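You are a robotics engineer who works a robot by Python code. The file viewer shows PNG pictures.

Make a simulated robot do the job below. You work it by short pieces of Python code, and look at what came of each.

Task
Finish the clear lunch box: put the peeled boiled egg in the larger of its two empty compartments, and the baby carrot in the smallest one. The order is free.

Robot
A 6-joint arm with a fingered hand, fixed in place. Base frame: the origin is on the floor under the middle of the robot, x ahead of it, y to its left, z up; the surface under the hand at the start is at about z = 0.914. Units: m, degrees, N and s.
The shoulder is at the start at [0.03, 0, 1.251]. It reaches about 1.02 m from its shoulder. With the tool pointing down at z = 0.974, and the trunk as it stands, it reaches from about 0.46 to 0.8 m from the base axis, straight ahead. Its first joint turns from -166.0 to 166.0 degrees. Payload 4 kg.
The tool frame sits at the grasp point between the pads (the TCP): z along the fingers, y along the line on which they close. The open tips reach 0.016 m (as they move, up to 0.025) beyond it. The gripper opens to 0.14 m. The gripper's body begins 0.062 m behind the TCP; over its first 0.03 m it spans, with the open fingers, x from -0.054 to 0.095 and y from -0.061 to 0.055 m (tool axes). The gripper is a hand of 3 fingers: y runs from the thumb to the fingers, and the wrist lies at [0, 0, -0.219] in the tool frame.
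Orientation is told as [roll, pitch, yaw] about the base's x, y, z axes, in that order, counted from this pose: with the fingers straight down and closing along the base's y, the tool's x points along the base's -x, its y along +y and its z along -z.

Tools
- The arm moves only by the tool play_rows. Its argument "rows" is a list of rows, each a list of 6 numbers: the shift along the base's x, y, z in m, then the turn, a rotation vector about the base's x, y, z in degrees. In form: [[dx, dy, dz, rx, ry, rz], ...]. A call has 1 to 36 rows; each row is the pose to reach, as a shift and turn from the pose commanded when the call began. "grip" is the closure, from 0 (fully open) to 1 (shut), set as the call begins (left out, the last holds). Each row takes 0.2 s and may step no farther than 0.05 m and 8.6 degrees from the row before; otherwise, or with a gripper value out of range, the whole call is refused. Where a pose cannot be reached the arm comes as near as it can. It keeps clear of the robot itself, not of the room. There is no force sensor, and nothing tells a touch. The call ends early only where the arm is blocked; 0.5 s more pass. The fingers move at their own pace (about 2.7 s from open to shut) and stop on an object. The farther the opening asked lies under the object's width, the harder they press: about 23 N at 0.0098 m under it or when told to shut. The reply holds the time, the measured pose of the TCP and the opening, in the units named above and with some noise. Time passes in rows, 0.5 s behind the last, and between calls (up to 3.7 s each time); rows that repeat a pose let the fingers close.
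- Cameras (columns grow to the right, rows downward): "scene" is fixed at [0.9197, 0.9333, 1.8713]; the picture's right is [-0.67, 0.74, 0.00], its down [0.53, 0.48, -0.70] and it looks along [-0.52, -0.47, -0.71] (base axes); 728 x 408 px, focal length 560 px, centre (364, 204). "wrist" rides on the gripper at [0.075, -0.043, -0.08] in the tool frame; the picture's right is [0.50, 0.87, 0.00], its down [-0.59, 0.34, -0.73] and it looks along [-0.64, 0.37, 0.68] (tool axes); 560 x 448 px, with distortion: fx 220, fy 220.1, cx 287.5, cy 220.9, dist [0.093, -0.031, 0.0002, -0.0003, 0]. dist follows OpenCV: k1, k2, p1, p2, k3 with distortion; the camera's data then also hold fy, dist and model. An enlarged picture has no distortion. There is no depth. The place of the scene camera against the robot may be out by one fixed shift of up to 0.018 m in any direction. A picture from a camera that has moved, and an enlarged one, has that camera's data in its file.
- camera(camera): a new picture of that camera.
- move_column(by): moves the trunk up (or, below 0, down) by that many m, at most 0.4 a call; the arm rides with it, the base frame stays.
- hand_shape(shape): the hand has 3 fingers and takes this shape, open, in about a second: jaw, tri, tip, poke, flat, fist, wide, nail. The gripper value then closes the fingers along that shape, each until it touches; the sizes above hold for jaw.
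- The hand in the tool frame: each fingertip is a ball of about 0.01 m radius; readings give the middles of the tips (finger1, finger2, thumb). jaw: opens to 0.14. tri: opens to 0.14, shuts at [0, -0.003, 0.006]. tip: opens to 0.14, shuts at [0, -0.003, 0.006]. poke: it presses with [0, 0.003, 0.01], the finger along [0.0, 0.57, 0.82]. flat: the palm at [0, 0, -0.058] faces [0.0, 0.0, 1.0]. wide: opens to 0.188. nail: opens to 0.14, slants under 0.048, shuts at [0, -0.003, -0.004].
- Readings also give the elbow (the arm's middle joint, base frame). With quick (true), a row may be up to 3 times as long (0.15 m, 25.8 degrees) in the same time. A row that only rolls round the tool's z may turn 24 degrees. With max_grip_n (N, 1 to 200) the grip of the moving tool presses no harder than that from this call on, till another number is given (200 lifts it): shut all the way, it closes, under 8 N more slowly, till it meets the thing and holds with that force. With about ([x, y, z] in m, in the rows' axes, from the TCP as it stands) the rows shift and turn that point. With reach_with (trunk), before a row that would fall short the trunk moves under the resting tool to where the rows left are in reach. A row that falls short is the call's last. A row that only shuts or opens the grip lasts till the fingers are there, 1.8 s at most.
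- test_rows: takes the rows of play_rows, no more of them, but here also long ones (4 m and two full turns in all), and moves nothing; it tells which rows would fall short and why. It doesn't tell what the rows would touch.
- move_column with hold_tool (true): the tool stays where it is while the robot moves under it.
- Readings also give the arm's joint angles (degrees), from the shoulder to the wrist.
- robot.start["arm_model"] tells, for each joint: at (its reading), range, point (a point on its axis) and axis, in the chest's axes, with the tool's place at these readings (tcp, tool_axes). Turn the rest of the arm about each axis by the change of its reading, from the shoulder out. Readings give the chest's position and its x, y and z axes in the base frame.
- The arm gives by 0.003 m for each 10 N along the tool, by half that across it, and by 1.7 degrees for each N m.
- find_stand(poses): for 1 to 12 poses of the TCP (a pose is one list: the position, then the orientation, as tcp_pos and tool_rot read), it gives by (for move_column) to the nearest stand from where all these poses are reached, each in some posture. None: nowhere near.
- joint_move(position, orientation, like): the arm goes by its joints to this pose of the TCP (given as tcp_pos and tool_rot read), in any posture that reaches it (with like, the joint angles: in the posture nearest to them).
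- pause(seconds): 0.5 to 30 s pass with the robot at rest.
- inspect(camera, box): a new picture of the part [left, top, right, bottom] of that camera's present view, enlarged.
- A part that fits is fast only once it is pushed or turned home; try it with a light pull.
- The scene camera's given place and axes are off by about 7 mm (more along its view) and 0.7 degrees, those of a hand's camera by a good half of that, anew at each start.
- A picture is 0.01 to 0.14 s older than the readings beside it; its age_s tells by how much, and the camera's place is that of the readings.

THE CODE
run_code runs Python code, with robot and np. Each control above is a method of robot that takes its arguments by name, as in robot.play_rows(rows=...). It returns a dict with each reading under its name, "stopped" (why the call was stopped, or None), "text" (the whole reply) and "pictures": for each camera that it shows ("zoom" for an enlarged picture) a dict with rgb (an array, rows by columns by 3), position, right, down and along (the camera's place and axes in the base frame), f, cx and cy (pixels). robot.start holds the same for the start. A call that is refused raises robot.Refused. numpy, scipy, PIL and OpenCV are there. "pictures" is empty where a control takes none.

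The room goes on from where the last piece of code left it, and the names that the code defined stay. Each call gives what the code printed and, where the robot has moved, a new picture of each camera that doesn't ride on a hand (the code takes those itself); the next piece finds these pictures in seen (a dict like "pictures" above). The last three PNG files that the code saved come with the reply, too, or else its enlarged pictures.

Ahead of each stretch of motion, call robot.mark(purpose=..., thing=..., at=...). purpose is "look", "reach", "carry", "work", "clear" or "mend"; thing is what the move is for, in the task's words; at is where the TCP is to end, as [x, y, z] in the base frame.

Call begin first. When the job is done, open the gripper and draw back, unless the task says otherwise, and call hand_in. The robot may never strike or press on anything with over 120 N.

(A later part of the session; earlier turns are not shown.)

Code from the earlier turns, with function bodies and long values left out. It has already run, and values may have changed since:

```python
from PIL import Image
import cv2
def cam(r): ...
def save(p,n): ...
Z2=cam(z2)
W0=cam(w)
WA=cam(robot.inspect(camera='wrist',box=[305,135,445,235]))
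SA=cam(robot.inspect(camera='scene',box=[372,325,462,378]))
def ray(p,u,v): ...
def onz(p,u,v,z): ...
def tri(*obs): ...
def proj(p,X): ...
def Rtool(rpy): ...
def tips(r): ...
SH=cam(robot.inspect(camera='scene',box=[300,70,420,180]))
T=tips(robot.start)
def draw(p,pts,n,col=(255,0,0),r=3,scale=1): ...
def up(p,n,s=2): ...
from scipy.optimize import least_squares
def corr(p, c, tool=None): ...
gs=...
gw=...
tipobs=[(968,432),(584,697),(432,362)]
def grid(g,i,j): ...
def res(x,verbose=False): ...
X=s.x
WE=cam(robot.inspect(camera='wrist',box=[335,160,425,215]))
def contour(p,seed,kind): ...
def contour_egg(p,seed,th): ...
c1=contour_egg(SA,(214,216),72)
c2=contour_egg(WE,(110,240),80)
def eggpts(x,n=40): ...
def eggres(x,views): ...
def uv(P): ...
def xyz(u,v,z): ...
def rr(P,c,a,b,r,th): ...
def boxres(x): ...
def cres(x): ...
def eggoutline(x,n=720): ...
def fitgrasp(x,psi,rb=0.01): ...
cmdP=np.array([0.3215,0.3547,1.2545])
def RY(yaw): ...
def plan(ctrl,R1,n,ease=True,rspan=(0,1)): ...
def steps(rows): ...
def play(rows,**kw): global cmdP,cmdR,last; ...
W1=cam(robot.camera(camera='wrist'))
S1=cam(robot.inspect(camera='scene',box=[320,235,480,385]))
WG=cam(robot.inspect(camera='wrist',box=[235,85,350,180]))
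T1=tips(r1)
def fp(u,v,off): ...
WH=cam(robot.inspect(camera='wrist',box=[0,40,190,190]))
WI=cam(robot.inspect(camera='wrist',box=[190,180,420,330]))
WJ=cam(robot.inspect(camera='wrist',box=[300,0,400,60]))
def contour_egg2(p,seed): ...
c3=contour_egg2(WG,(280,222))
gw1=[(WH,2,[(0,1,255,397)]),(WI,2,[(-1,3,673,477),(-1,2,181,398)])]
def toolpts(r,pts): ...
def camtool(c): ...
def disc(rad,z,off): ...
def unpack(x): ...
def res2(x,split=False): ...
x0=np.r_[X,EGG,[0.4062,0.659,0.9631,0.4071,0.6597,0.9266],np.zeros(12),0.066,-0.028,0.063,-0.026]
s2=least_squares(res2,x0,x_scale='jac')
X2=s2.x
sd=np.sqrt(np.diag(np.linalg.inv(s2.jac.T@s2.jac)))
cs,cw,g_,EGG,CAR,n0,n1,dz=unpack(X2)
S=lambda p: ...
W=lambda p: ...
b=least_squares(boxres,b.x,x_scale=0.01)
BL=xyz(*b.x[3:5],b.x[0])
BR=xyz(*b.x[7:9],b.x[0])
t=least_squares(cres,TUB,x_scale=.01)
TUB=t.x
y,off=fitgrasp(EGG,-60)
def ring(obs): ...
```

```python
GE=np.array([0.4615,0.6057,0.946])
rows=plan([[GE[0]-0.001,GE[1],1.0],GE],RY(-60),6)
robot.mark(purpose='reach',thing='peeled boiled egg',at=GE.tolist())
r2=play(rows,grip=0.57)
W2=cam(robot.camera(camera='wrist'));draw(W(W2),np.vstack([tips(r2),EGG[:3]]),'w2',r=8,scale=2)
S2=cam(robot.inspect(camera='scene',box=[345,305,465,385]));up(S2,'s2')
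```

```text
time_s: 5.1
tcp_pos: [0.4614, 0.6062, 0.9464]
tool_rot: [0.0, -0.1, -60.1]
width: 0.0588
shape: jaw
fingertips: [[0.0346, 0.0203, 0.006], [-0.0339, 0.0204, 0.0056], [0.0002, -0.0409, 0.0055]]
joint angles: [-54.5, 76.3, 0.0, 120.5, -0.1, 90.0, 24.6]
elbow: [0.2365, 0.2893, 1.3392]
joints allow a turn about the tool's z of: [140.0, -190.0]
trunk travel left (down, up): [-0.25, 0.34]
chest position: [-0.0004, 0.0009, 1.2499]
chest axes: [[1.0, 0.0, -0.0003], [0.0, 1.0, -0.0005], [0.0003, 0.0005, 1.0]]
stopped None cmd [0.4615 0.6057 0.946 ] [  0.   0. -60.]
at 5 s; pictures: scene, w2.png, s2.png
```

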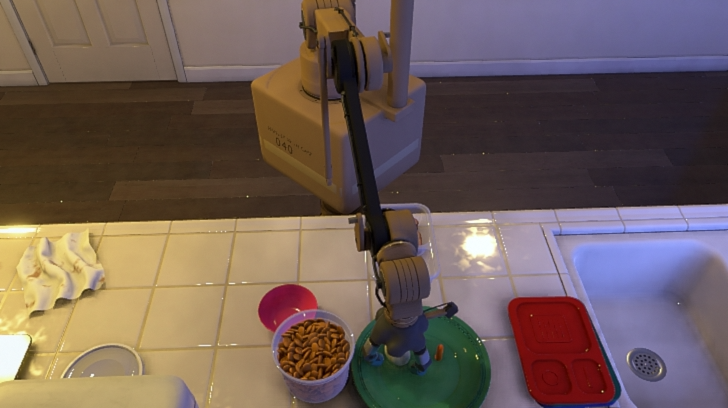

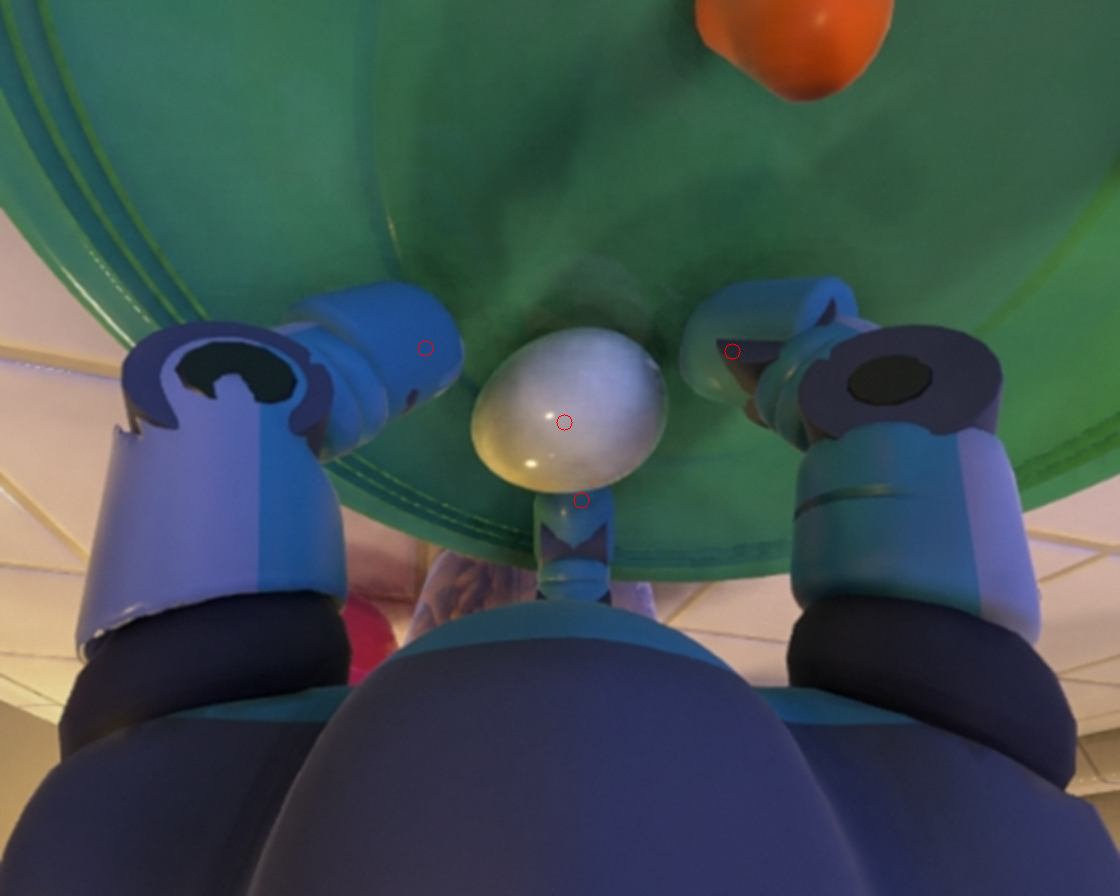

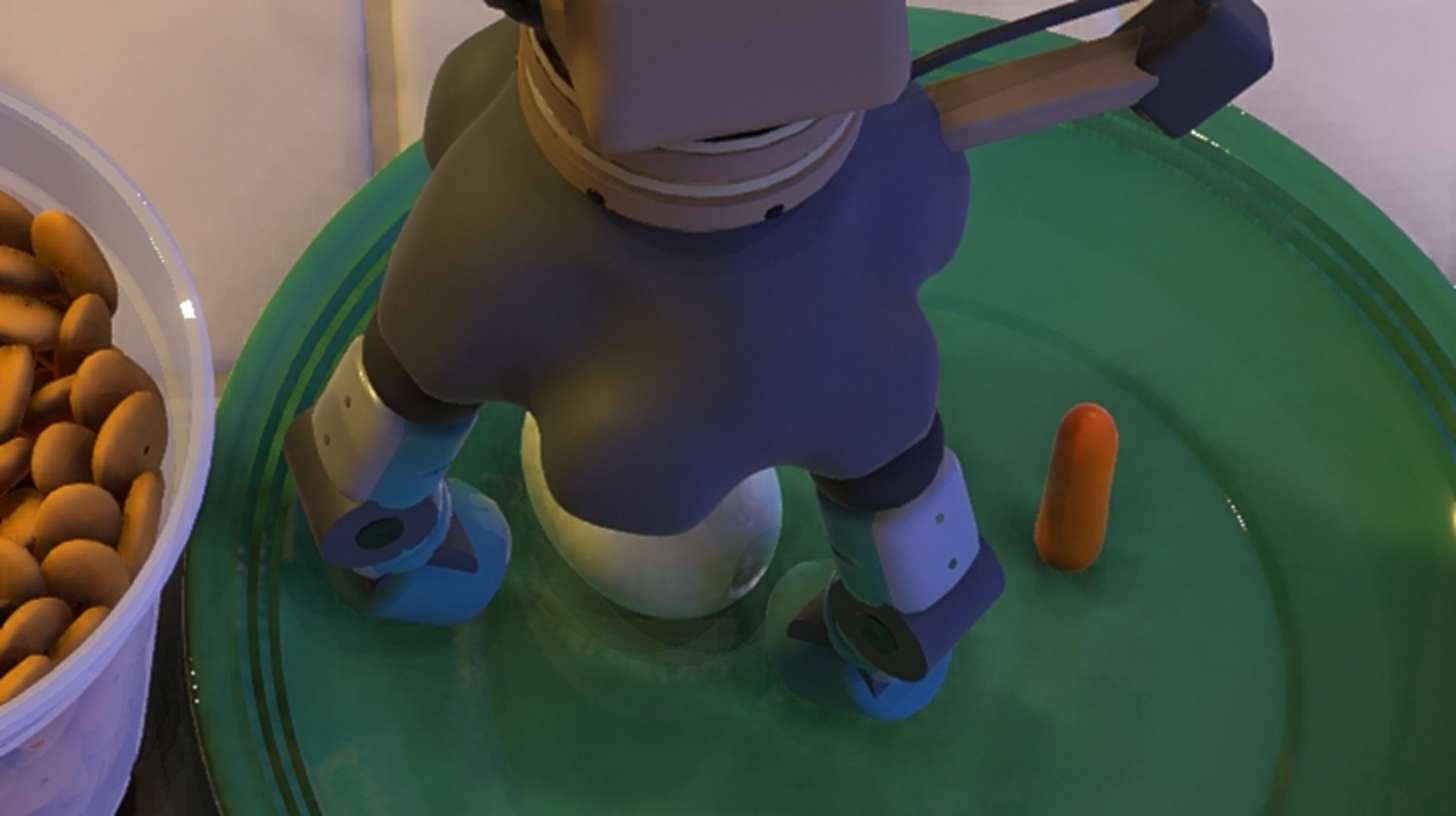

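```python
WK=cam(robot.inspect(camera='wrist',box=[220,150,350,255]))
WL=cam(robot.inspect(camera='wrist',box=[320,0,470,80]))
im2=WK['rgb'].copy()
hull=cv2.convexHull(proj(W(WK),eggpts(EGG,80)).astype(np.float32))[:,0]
cv2.polylines(im2,[hull.astype(np.int32)],True,(255,255,0),1)
Image.fromarray(cv2.resize(im2,None,fx=2,fy=2)).save('wk.png')
draw(W(WL),CAR.reshape(2,3),'wl',r=10,col=(255,255,0),scale=2)
print(WK['position'],WK['along'],WK['right'])
```

```text
[0.3863 0.6481 1.0263] [ 0.6353 -0.3713 -0.6771] [ 0.5028  0.8645 -0.0022]
at 5 s; pictures: wk.png, wl.png
```

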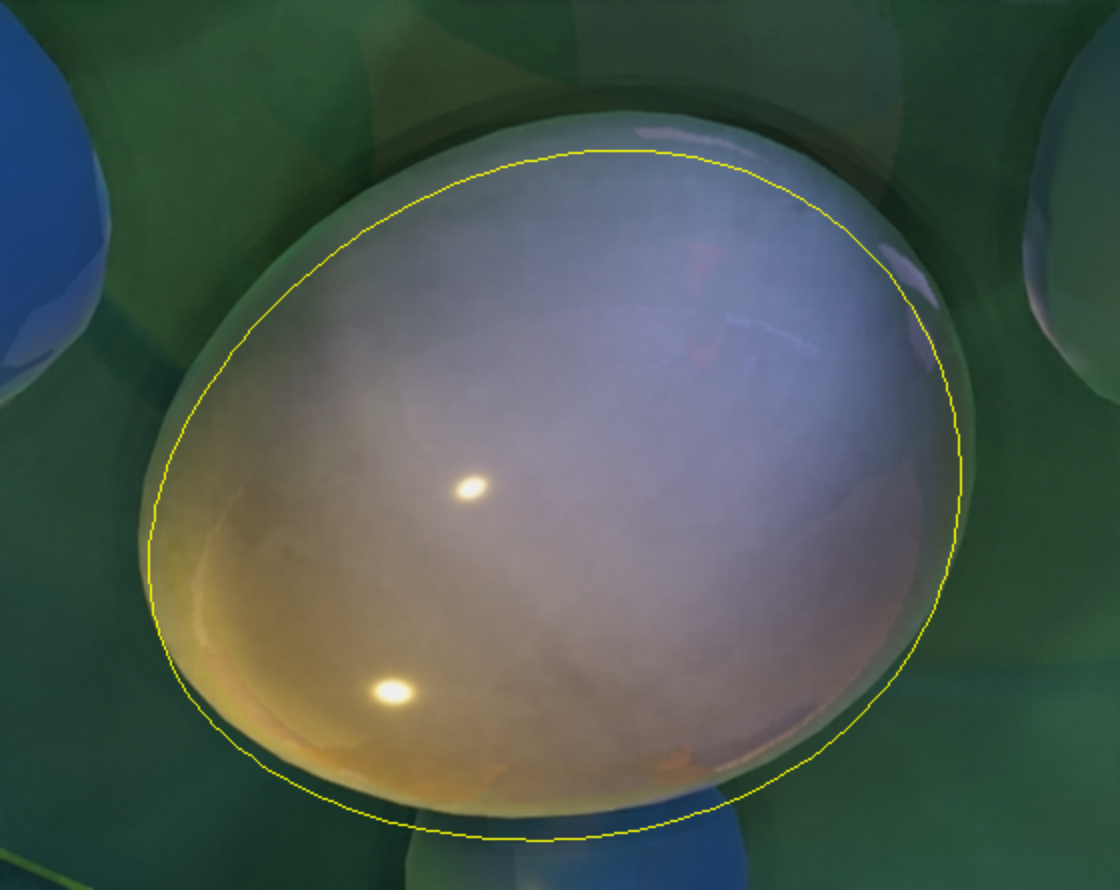

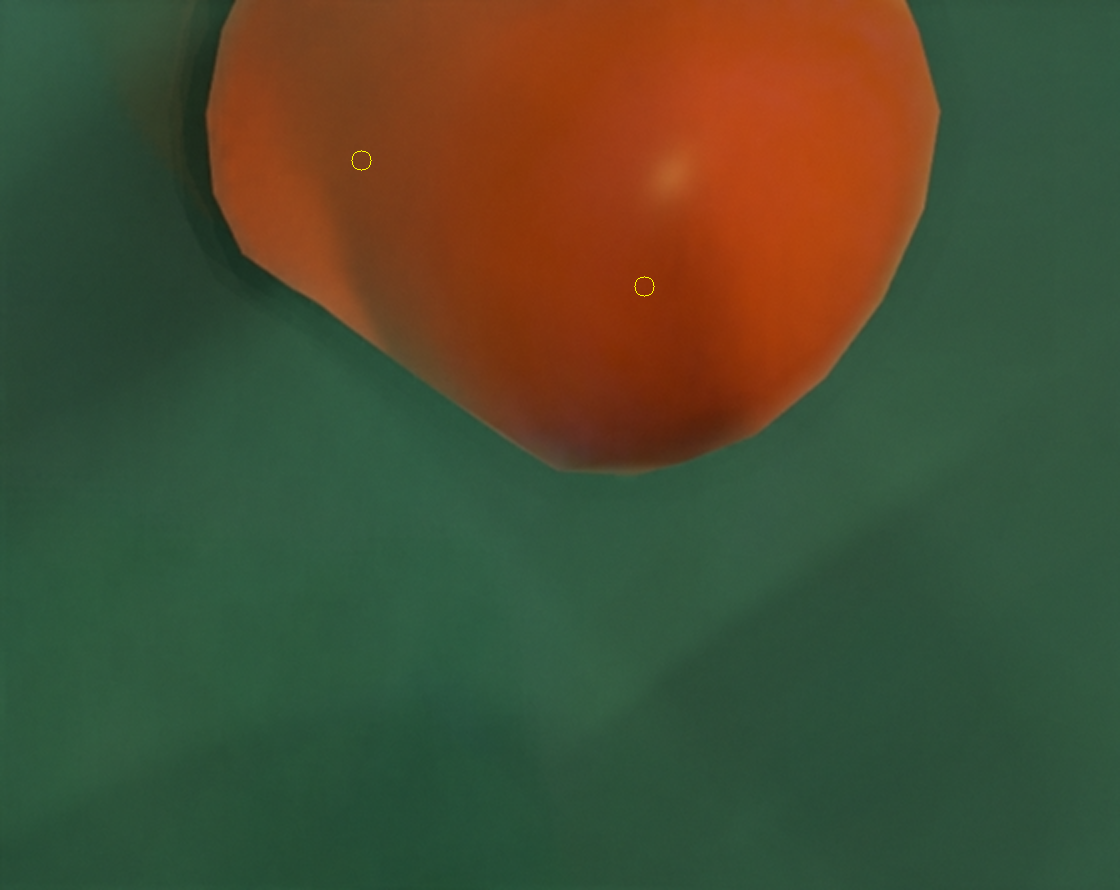

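```python
robot.mark(purpose='reach',thing='peeled boiled egg',at=GE.tolist())
r3=play([[0,0,0,0,0,0]],grip=1.0,max_grip_n=4)
W3=cam(robot.camera(camera='wrist'));up(W3,'w3')
S3=cam(robot.inspect(camera='scene',box=[345,305,465,385]));up(S3,'s3')
```

```text
time_s: 6.4
tcp_pos: [0.4619, 0.6053, 0.9481]
tool_rot: [0.0, -0.1, -60.1]
width: 0.0282
shape: jaw
fingertips: [[0.025, 0.0145, 0.007], [-0.0243, 0.0139, 0.0073], [-0.0009, -0.0259, 0.0069]]
joint angles: [-54.5, 76.2, 0.0, 120.4, -0.1, 90.0, 24.6]
elbow: [0.2323, 0.2885, 1.3398]
joints allow a turn about the tool's z of: [140.0, -190.0]
trunk travel left (down, up): [-0.25, 0.34]
chest position: [-0.0006, 0.0006, 1.2499]
chest axes: [[1.0, 0.0, -0.0001], [0.0, 1.0, -0.0002], [0.0001, 0.0002, 1.0]]
stopped None cmd [0.4615 0.6057 0.946 ] [  0.   0. -60.]
at 6 s; pictures: scene, w3.png, s3.png
```

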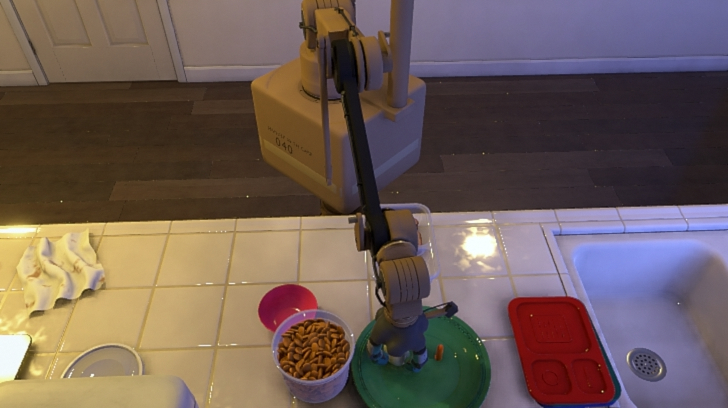

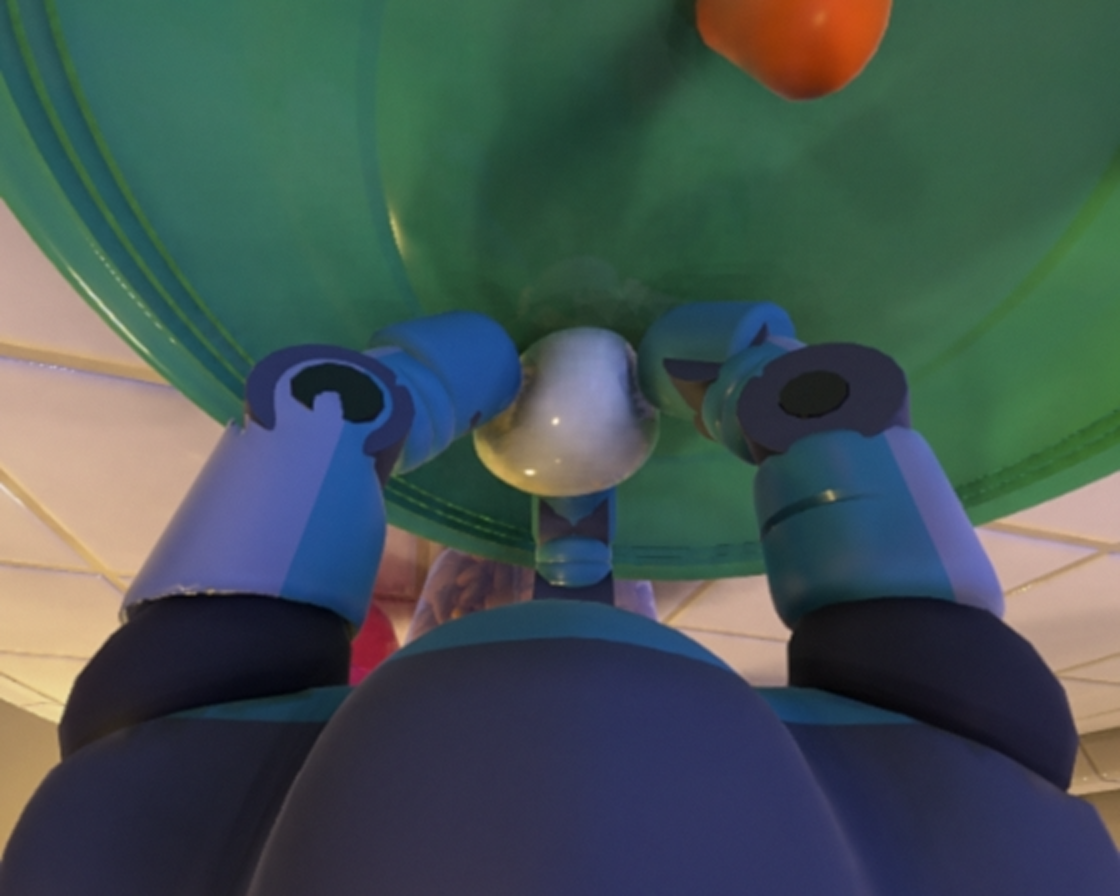

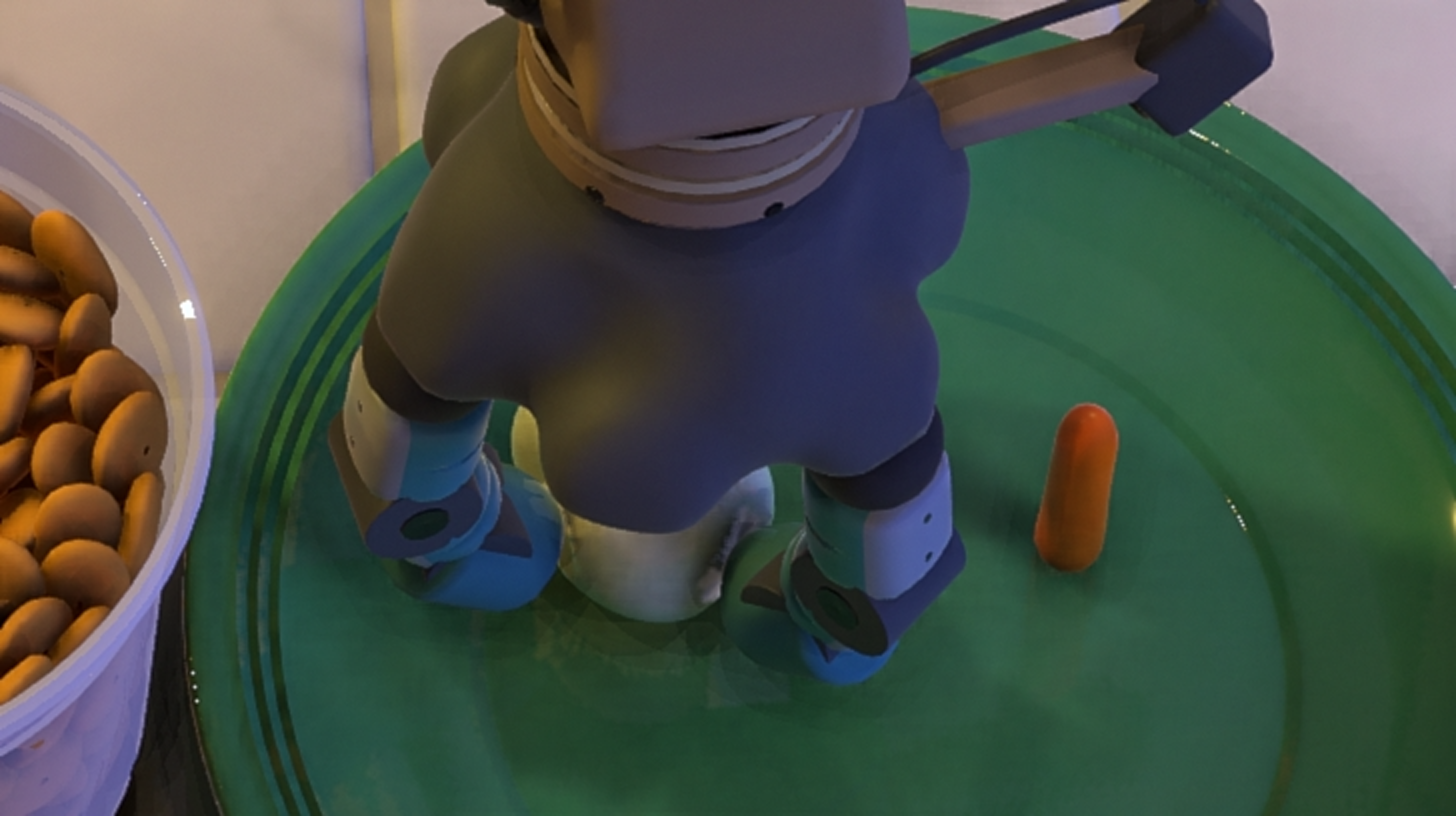

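```python
WM=cam(robot.inspect(camera='wrist',box=[180,130,400,300]))
im2=WM['rgb'].copy()
T3=tips(r3)
hull=cv2.convexHull(proj(W(WM),eggpts(EGG,80)).astype(np.float32))[:,0]
cv2.polylines(im2,[hull.astype(np.int32)],True,(255,255,0),1)
for c in T3:
    u,v=proj(W(WM),c)[0];d=(c-W(WM)['position'])@W(WM)['along']
    cv2.circle(im2,(int(u),int(v)),int(WM['f']*0.01/d),(255,0,0),1)
Image.fromarray(cv2.resize((255*(im2/255.)**0.7).astype(np.uint8),None,fx=2,fy=2)).save('wm.png')
P=eggpts(EGG,150);print(T3.round(4),[np.linalg.norm(P-c,axis=1).min().round(4) for c in T3])
S4=cam(robot.inspect(camera='scene',box=[362,335,438,378]))
Image.fromarray(cv2.resize((255*(S4['rgb']/255.)**0.6).astype(np.uint8),None,fx=2,fy=2,interpolation=cv2.INTER_CUBIC)).save('s4.png')
q=robot.camera(camera='wrist');print(q['text'])
```

```text
[[0.462  0.6342 0.9411]
 [0.4861 0.5912 0.9408]
 [0.4399 0.5916 0.9412]] [np.float64(0.006), np.float64(0.0061), np.float64(0.0032)]
taken
at 6 s; pictures: wm.png, s4.png
```

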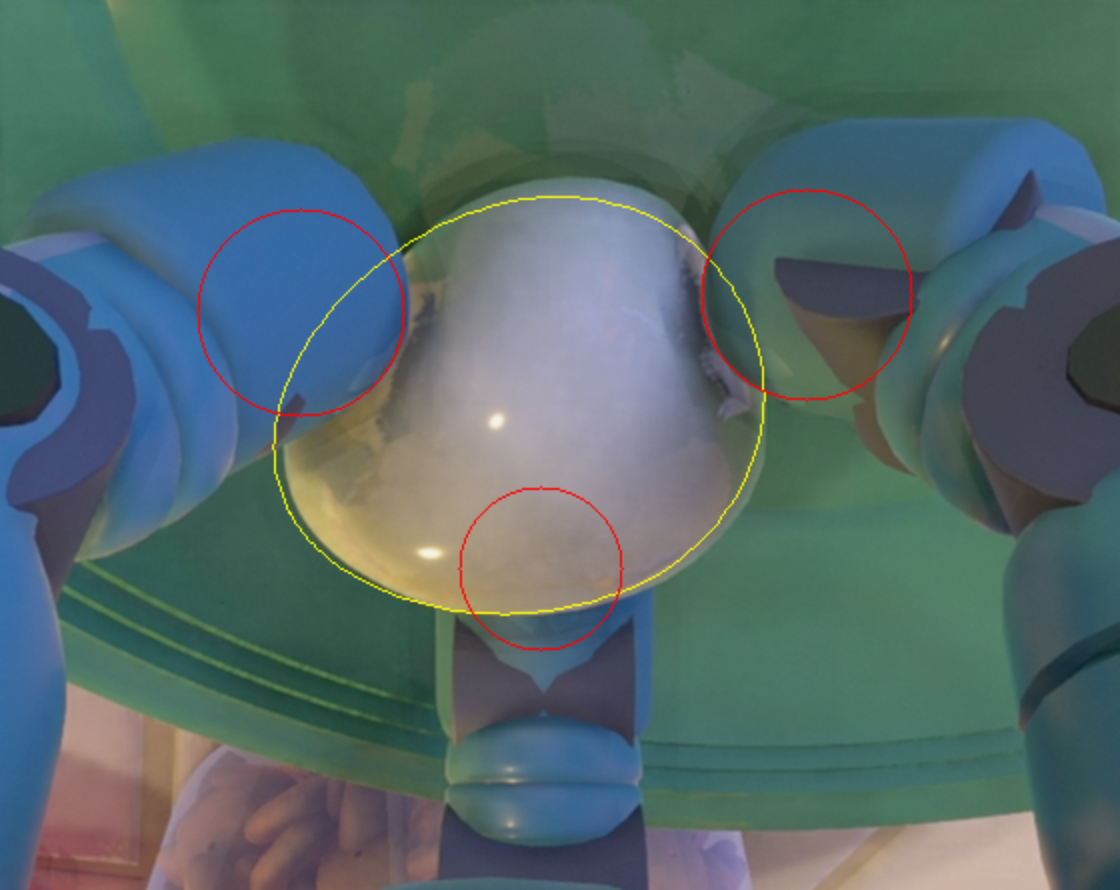

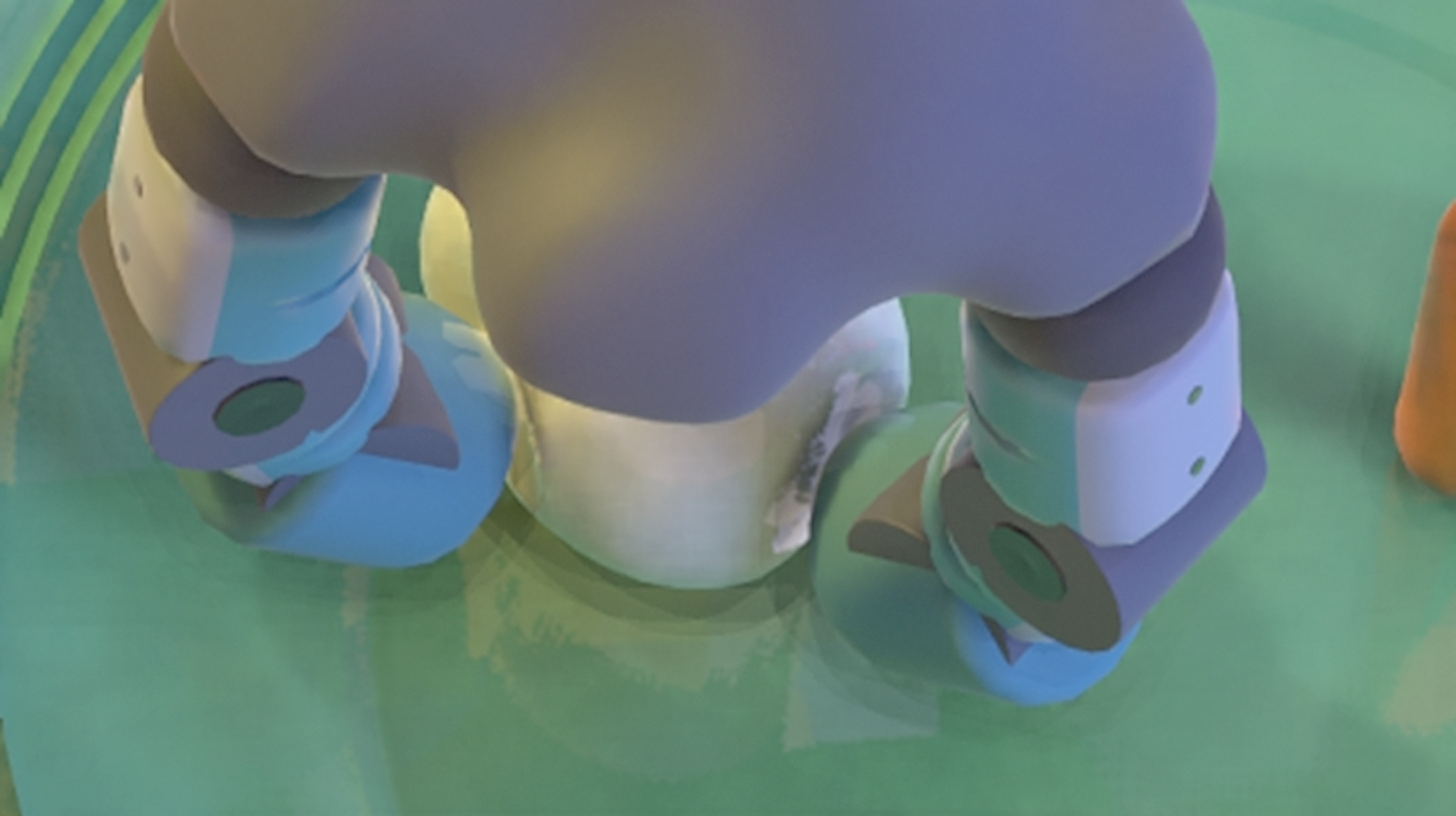

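```python
PL=np.array([BL[0],BL[1]+0.0044,0.985])
robot.mark(purpose='carry',thing='peeled boiled egg',at=PL.round(4).tolist())
rows=plan([[GE[0],GE[1],0.98],[GE[0]-0.006,GE[1]-0.006,0.995]],RY(-60),5)
r4=play(rows,max_grip_n=3)
W4=cam(robot.camera(camera='wrist'));up(W4,'w4')
S5=cam(robot.inspect(camera='scene',box=[345,290,465,375]));up(S5,'s5')
```

```text
time_s: 7.9
tcp_pos: [0.4554, 0.6011, 0.9955]
tool_rot: [0.0, -0.1, -60.1]
width: 0.0283
shape: jaw
fingertips: [[0.0233, 0.0139, 0.0057], [-0.023, 0.0126, 0.0053], [-0.0002, -0.0241, 0.0062]]
joint angles: [-54.7, 69.7, 0.0, 118.9, -0.1, 90.0, 24.8]
elbow: [0.2295, 0.2782, 1.3724]
joints allow a turn about the tool's z of: [140.0, -190.0]
trunk travel left (down, up): [-0.25, 0.34]
chest position: [-0.0004, 0.0008, 1.2499]
chest axes: [[1.0, 0.0, -0.0003], [0.0, 1.0, -0.0004], [0.0003, 0.0004, 1.0]]
stopped None cmd [0.4555 0.5997 0.995 ] [  0.   0. -60.]
at 8 s; pictures: scene, w4.png, s5.png
```

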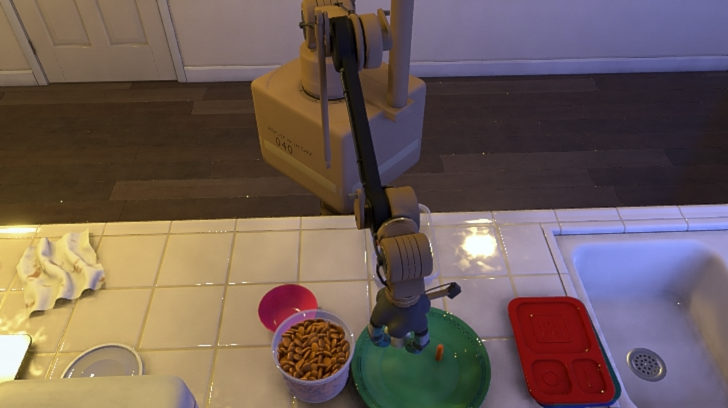

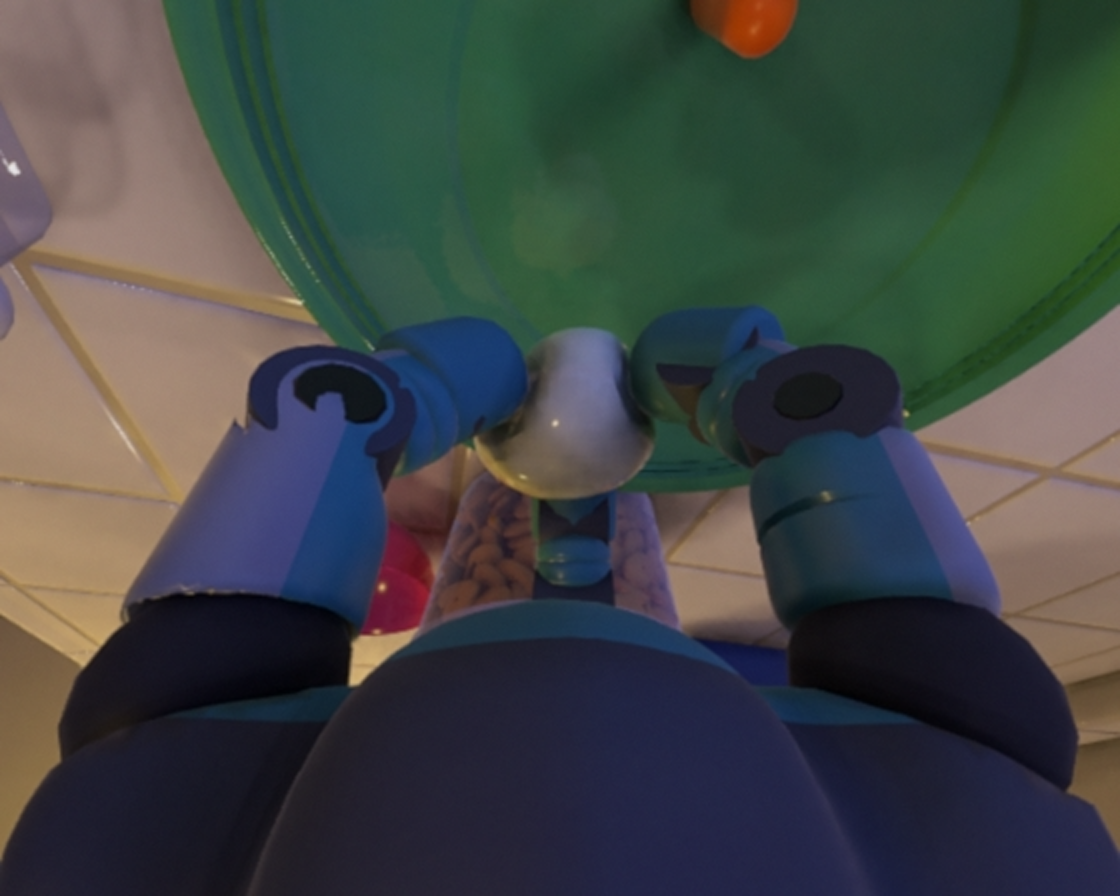

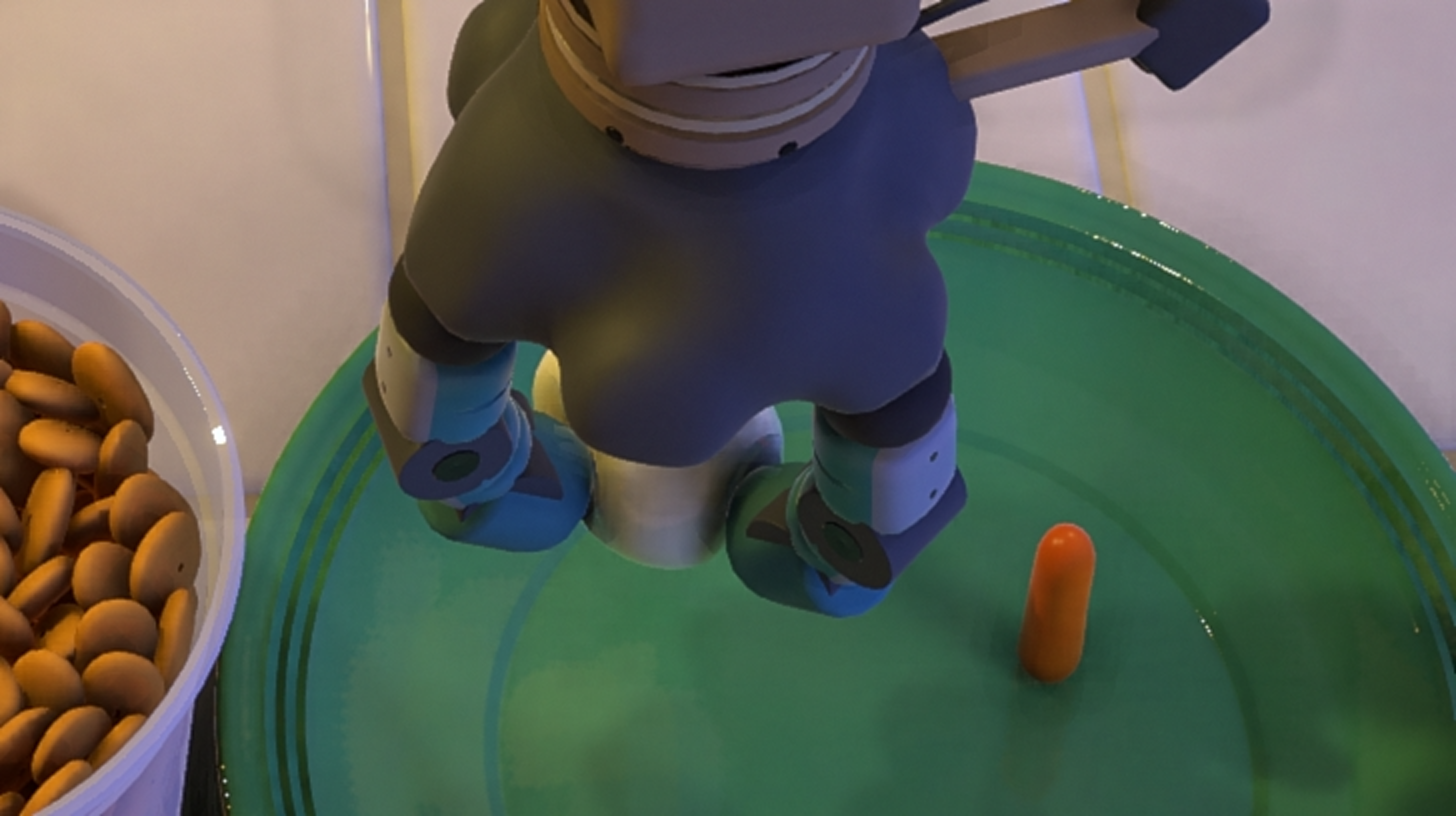

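```python
H=np.array([BL[0]-0.001,BL[1]+0.0044,0.998])
rows=plan([[0.42,0.565,1.025],[H[0]+0.015,H[1]+0.015,1.025],H],RY(-60),10)
print(steps(rows))
robot.mark(purpose='carry',thing='peeled boiled egg',at=[round(H[0],4),round(H[1],4),0.988])
r5=play(rows)
W5=cam(robot.camera(camera='wrist'))
def rim(k,z=None,shrink=0,n=60):
    x=b.x;c=x[3+4*k:5+4*k];a_,b_=x[5+4*k]-shrink,x[6+4*k]-shrink;r_=x[2];P=[]
    for sx,sy,a0 in((1,1,0),(-1,1,90),(-1,-1,180),(1,-1,270)):
        for t_ in np.radians(np.linspace(a0,a0+90,8)):
            P.append(c+[sx*(a_-r_)+r_*np.cos(t_),sy*(b_-r_)+r_*np.sin(t_)])
    P.append(P[0]);Q=[]
    for p,q in zip(P[:-1],P[1:]):
        m=max(1,int(np.linalg.norm(q-p)/0.004))
        Q+=[p+(q-p)*i/m for i in range(m)]
    return np.array([xyz(u,v,x[0] if z is None else z) for u,v in Q])
def bright(p,g=0.7):
    q=dict(p);q['rgb']=(255*(p['rgb']/255.)**g).astype(np.uint8);return q
draw(bright(W(W5)),np.vstack([rim(0),rim(1)]),'w5',r=1,scale=2)
S6=cam(robot.inspect(camera='scene',box=[335,215,455,300]));draw(S(S6),np.vstack([rim(0),rim(1)]),'s6',r=1,scale=2)
```

```text
(np.float64(0.0313), np.float64(0.0))
time_s: 10.2
tcp_pos: [0.3165, 0.4624, 0.9982]
tool_rot: [0.1, 0.0, -60.1]
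width: 0.0283
shape: jaw
fingertips: [[0.023, 0.0135, 0.0057], [-0.023, 0.0126, 0.0053], [-0.0002, -0.0241, 0.0062]]
joint angles: [-58.2, 46.3, 0.0, 147.7, -0.1, 89.9, 28.2]
elbow: [0.1688, 0.2233, 1.5028]
joints allow a turn about the tool's z of: [140.0, -200.0]
trunk travel left (down, up): [-0.25, 0.34]
chest position: [-0.0005, 0.0007, 1.2499]
chest axes: [[1.0, 0.0, -0.0002], [0.0, 1.0, -0.0003], [0.0002, 0.0003, 1.0]]
stopped None cmd [0.3178 0.4616 0.998 ] [  0.   0. -60.]
at 10 s; pictures: scene, w5.png, s6.png
```

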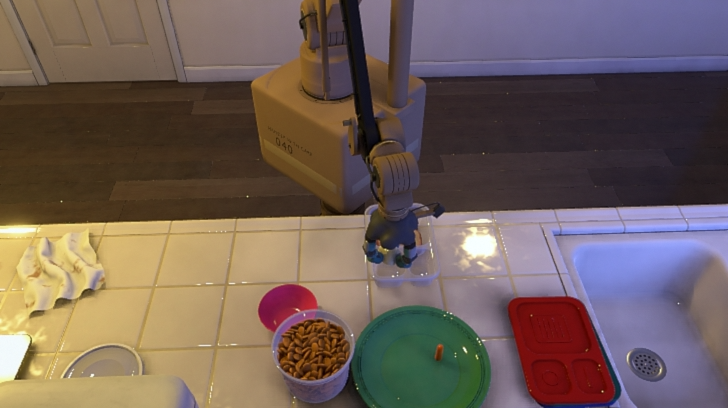

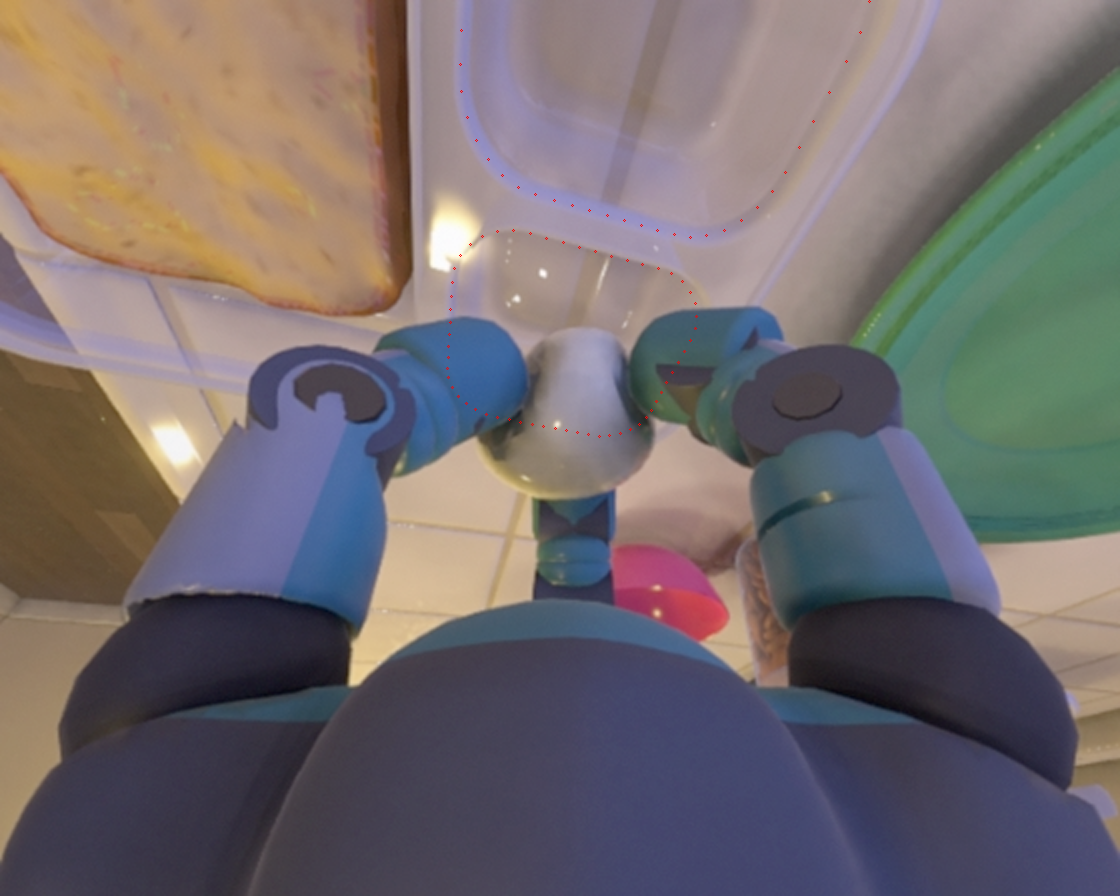

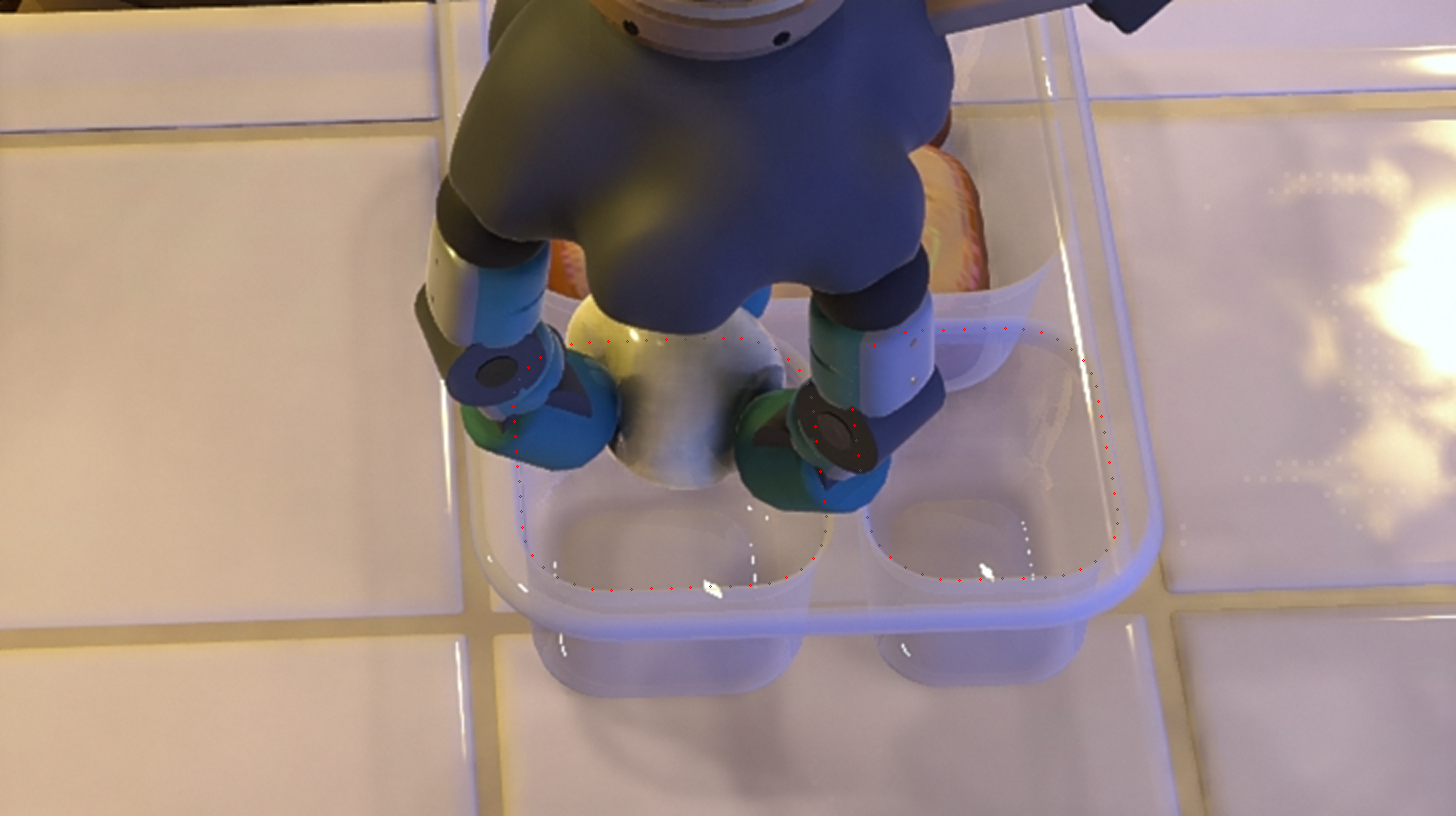

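```python
PE=np.array([H[0],H[1],0.987])
robot.mark(purpose='carry',thing='peeled boiled egg',at=PE.round(4).tolist())
r6=play(plan([PE],RY(-60),3))
robot.mark(purpose='clear',thing='peeled boiled egg',at=PE.round(4).tolist())
r7=play([[0,0,0,0,0,0]],grip=0.62)
W7=cam(robot.camera(camera='wrist'));draw(bright(W(W7)),np.vstack([rim(0),rim(1)]),'w7',r=1,scale=2)
S7=cam(robot.inspect(camera='scene',box=[335,215,455,300]));draw(S(S7),np.vstack([rim(0),rim(1)]),'s7',r=1,scale=2)
```

```text
time_s: 11.2
tcp_pos: [0.3167, 0.4616, 0.9869]
tool_rot: [0.0, -0.1, -60.1]
width: 0.0283
shape: jaw
fingertips: [[0.023, 0.0135, 0.0057], [-0.023, 0.0126, 0.0053], [-0.0002, -0.0241, 0.0062]]
joint angles: [-58.1, 47.9, 0.0, 149.0, -0.1, 90.0, 28.2]
elbow: [0.1702, 0.2301, 1.4933]
joints allow a turn about the tool's z of: [140.0, -200.0]
trunk travel left (down, up): [-0.25, 0.34]
chest position: [-0.0006, 0.0008, 1.2499]
chest axes: [[1.0, 0.0, -0.0002], [0.0, 1.0, -0.0004], [0.0002, 0.0004, 1.0]]
stopped None cmd [0.3178 0.4616 0.987 ] [  0.   0. -60.]
time_s: 12.2
tcp_pos: [0.3169, 0.4615, 0.9871]
tool_rot: [0.0, -0.1, -60.1]
width: 0.0544
shape: jaw
fingertips: [[0.0321, 0.0182, 0.0055], [-0.0318, 0.0177, 0.0044], [-0.0003, -0.0369, 0.0058]]
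joint angles: [-58.1, 47.8, 0.0, 149.0, -0.1, 90.0, 28.2]
elbow: [0.1702, 0.2301, 1.4933]
joints allow a turn about the tool's z of: [140.0, -200.0]
trunk travel left (down, up): [-0.25, 0.34]
chest position: [-0.0006, 0.0007, 1.2499]
chest axes: [[1.0, 0.0, -0.0002], [0.0, 1.0, -0.0003], [0.0002, 0.0003, 1.0]]
stopped None cmd [0.3178 0.4616 0.987 ] [  0.   0. -60.]
at 12 s; pictures: scene, w7.png, s7.png
```

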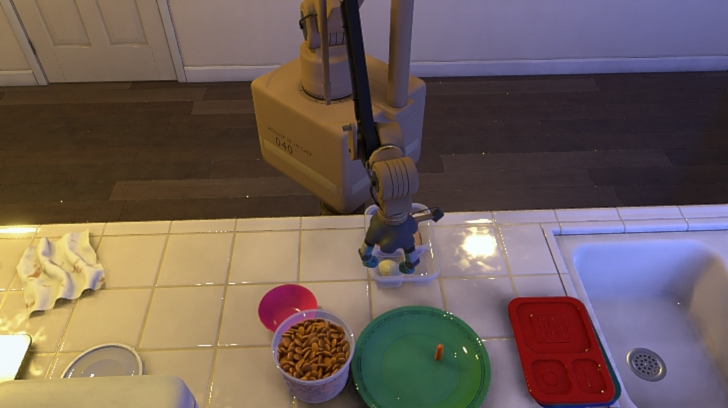

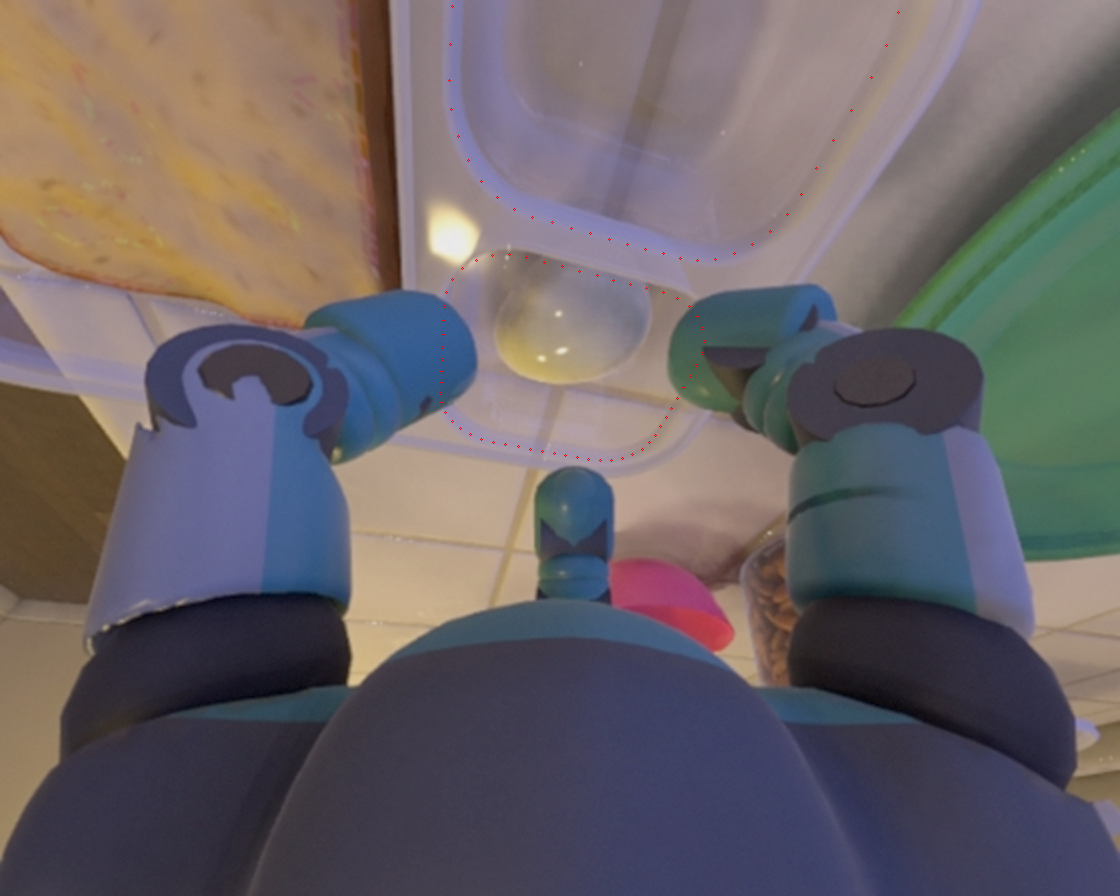

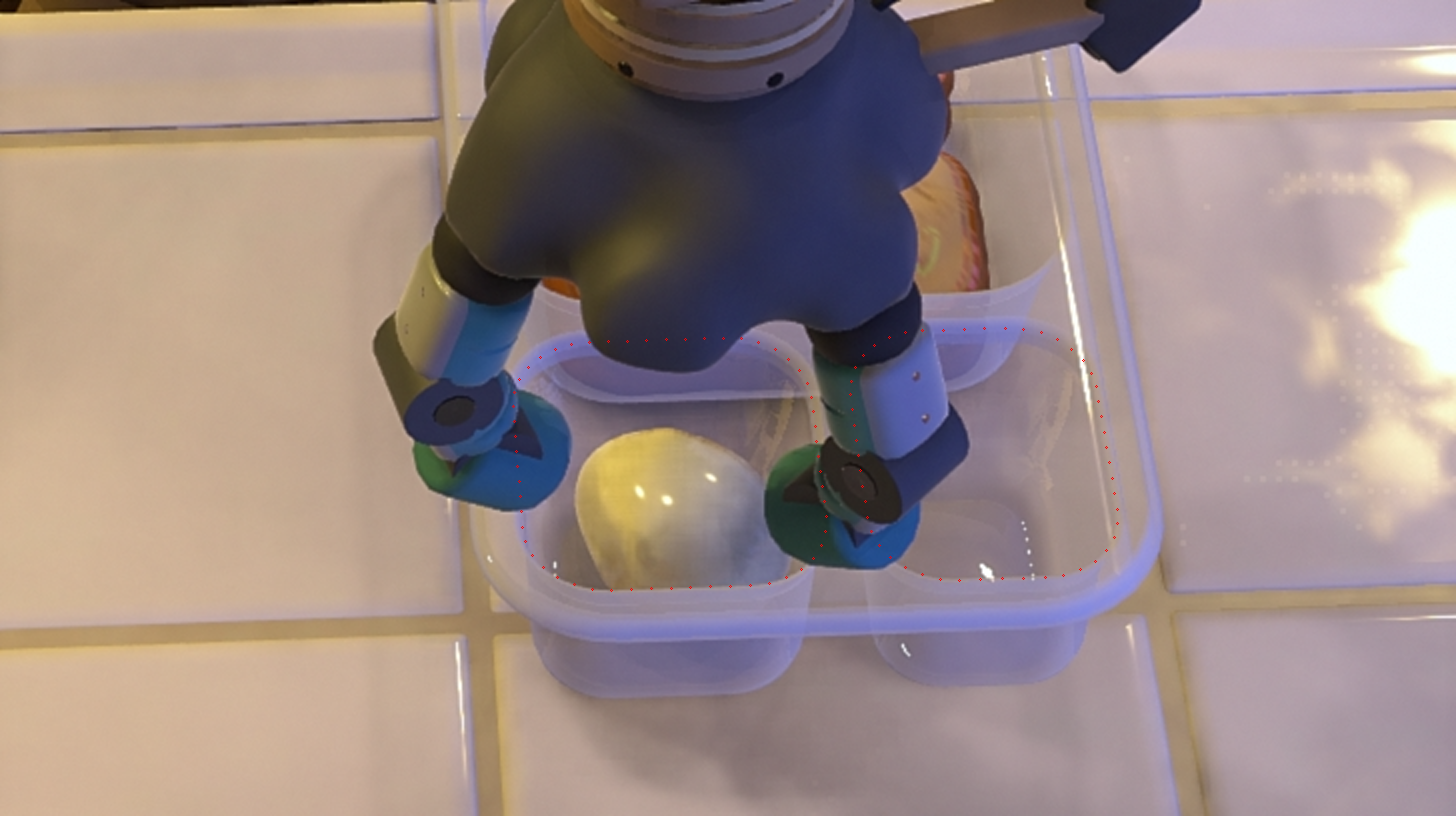

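```python
HC=np.array([0.409,0.664,1.008])
rows=plan([[cmdP[0],cmdP[1]+0.003,1.05],[HC[0]-0.02,HC[1]-0.04,1.06],HC],RY(-45),11,rspan=(0.15,1))
print(steps(rows),robot.test_rows(rows=rows+[list(np.r_[np.array([0.409,0.664,0.962])-cmdP,rows[-1][3:]])])['text'])
robot.mark(purpose='reach',thing='baby carrot',at=[0.409,0.664,0.964])
r8=play(rows,grip=0.76)
W8=cam(robot.camera(camera='wrist'));draw(bright(W(W8)),CAR.reshape(2,3),'w8',r=4,col=(255,255,0),scale=2)
S8=cam(robot.inspect(camera='scene',box=[385,305,495,380]));draw(S(S8),np.vstack([CAR.reshape(2,3),tips(r8)]),'s8',r=4,col=(255,255,0),scale=2)
```

```text
(np.float64(0.0359), np.float64(2.5)) every row is in reach
fingertips at the last pose, as now bent (base frame): [[0.399, 0.7, 0.957], [0.445, 0.654, 0.957], [0.383, 0.638, 0.956]]
time_s: 14.8
tcp_pos: [0.4088, 0.6645, 1.0094]
tool_rot: [-0.3, -0.1, -45.2]
width: 0.0354
shape: jaw
fingertips: [[0.0222, 0.0138, 0.0051], [-0.023, 0.0129, 0.0049], [-0.0006, -0.0262, 0.0044]]
joint angles: [-60.3, 74.6, 0.0, 110.6, -0.1, 90.3, 15.5]
elbow: [0.205, 0.3046, 1.3487]
joints allow a turn about the tool's z of: [150.0, -180.0]
trunk travel left (down, up): [-0.25, 0.34]
chest position: [-0.0004, 0.0009, 1.2499]
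chest axes: [[1.0, 0.0, -0.0003], [0.0, 1.0, -0.0005], [0.0003, 0.0005, 1.0]]
stopped None cmd [0.409 0.664 1.008] [  0.   0. -45.]
at 15 s; pictures: scene, w8.png, s8.png
```

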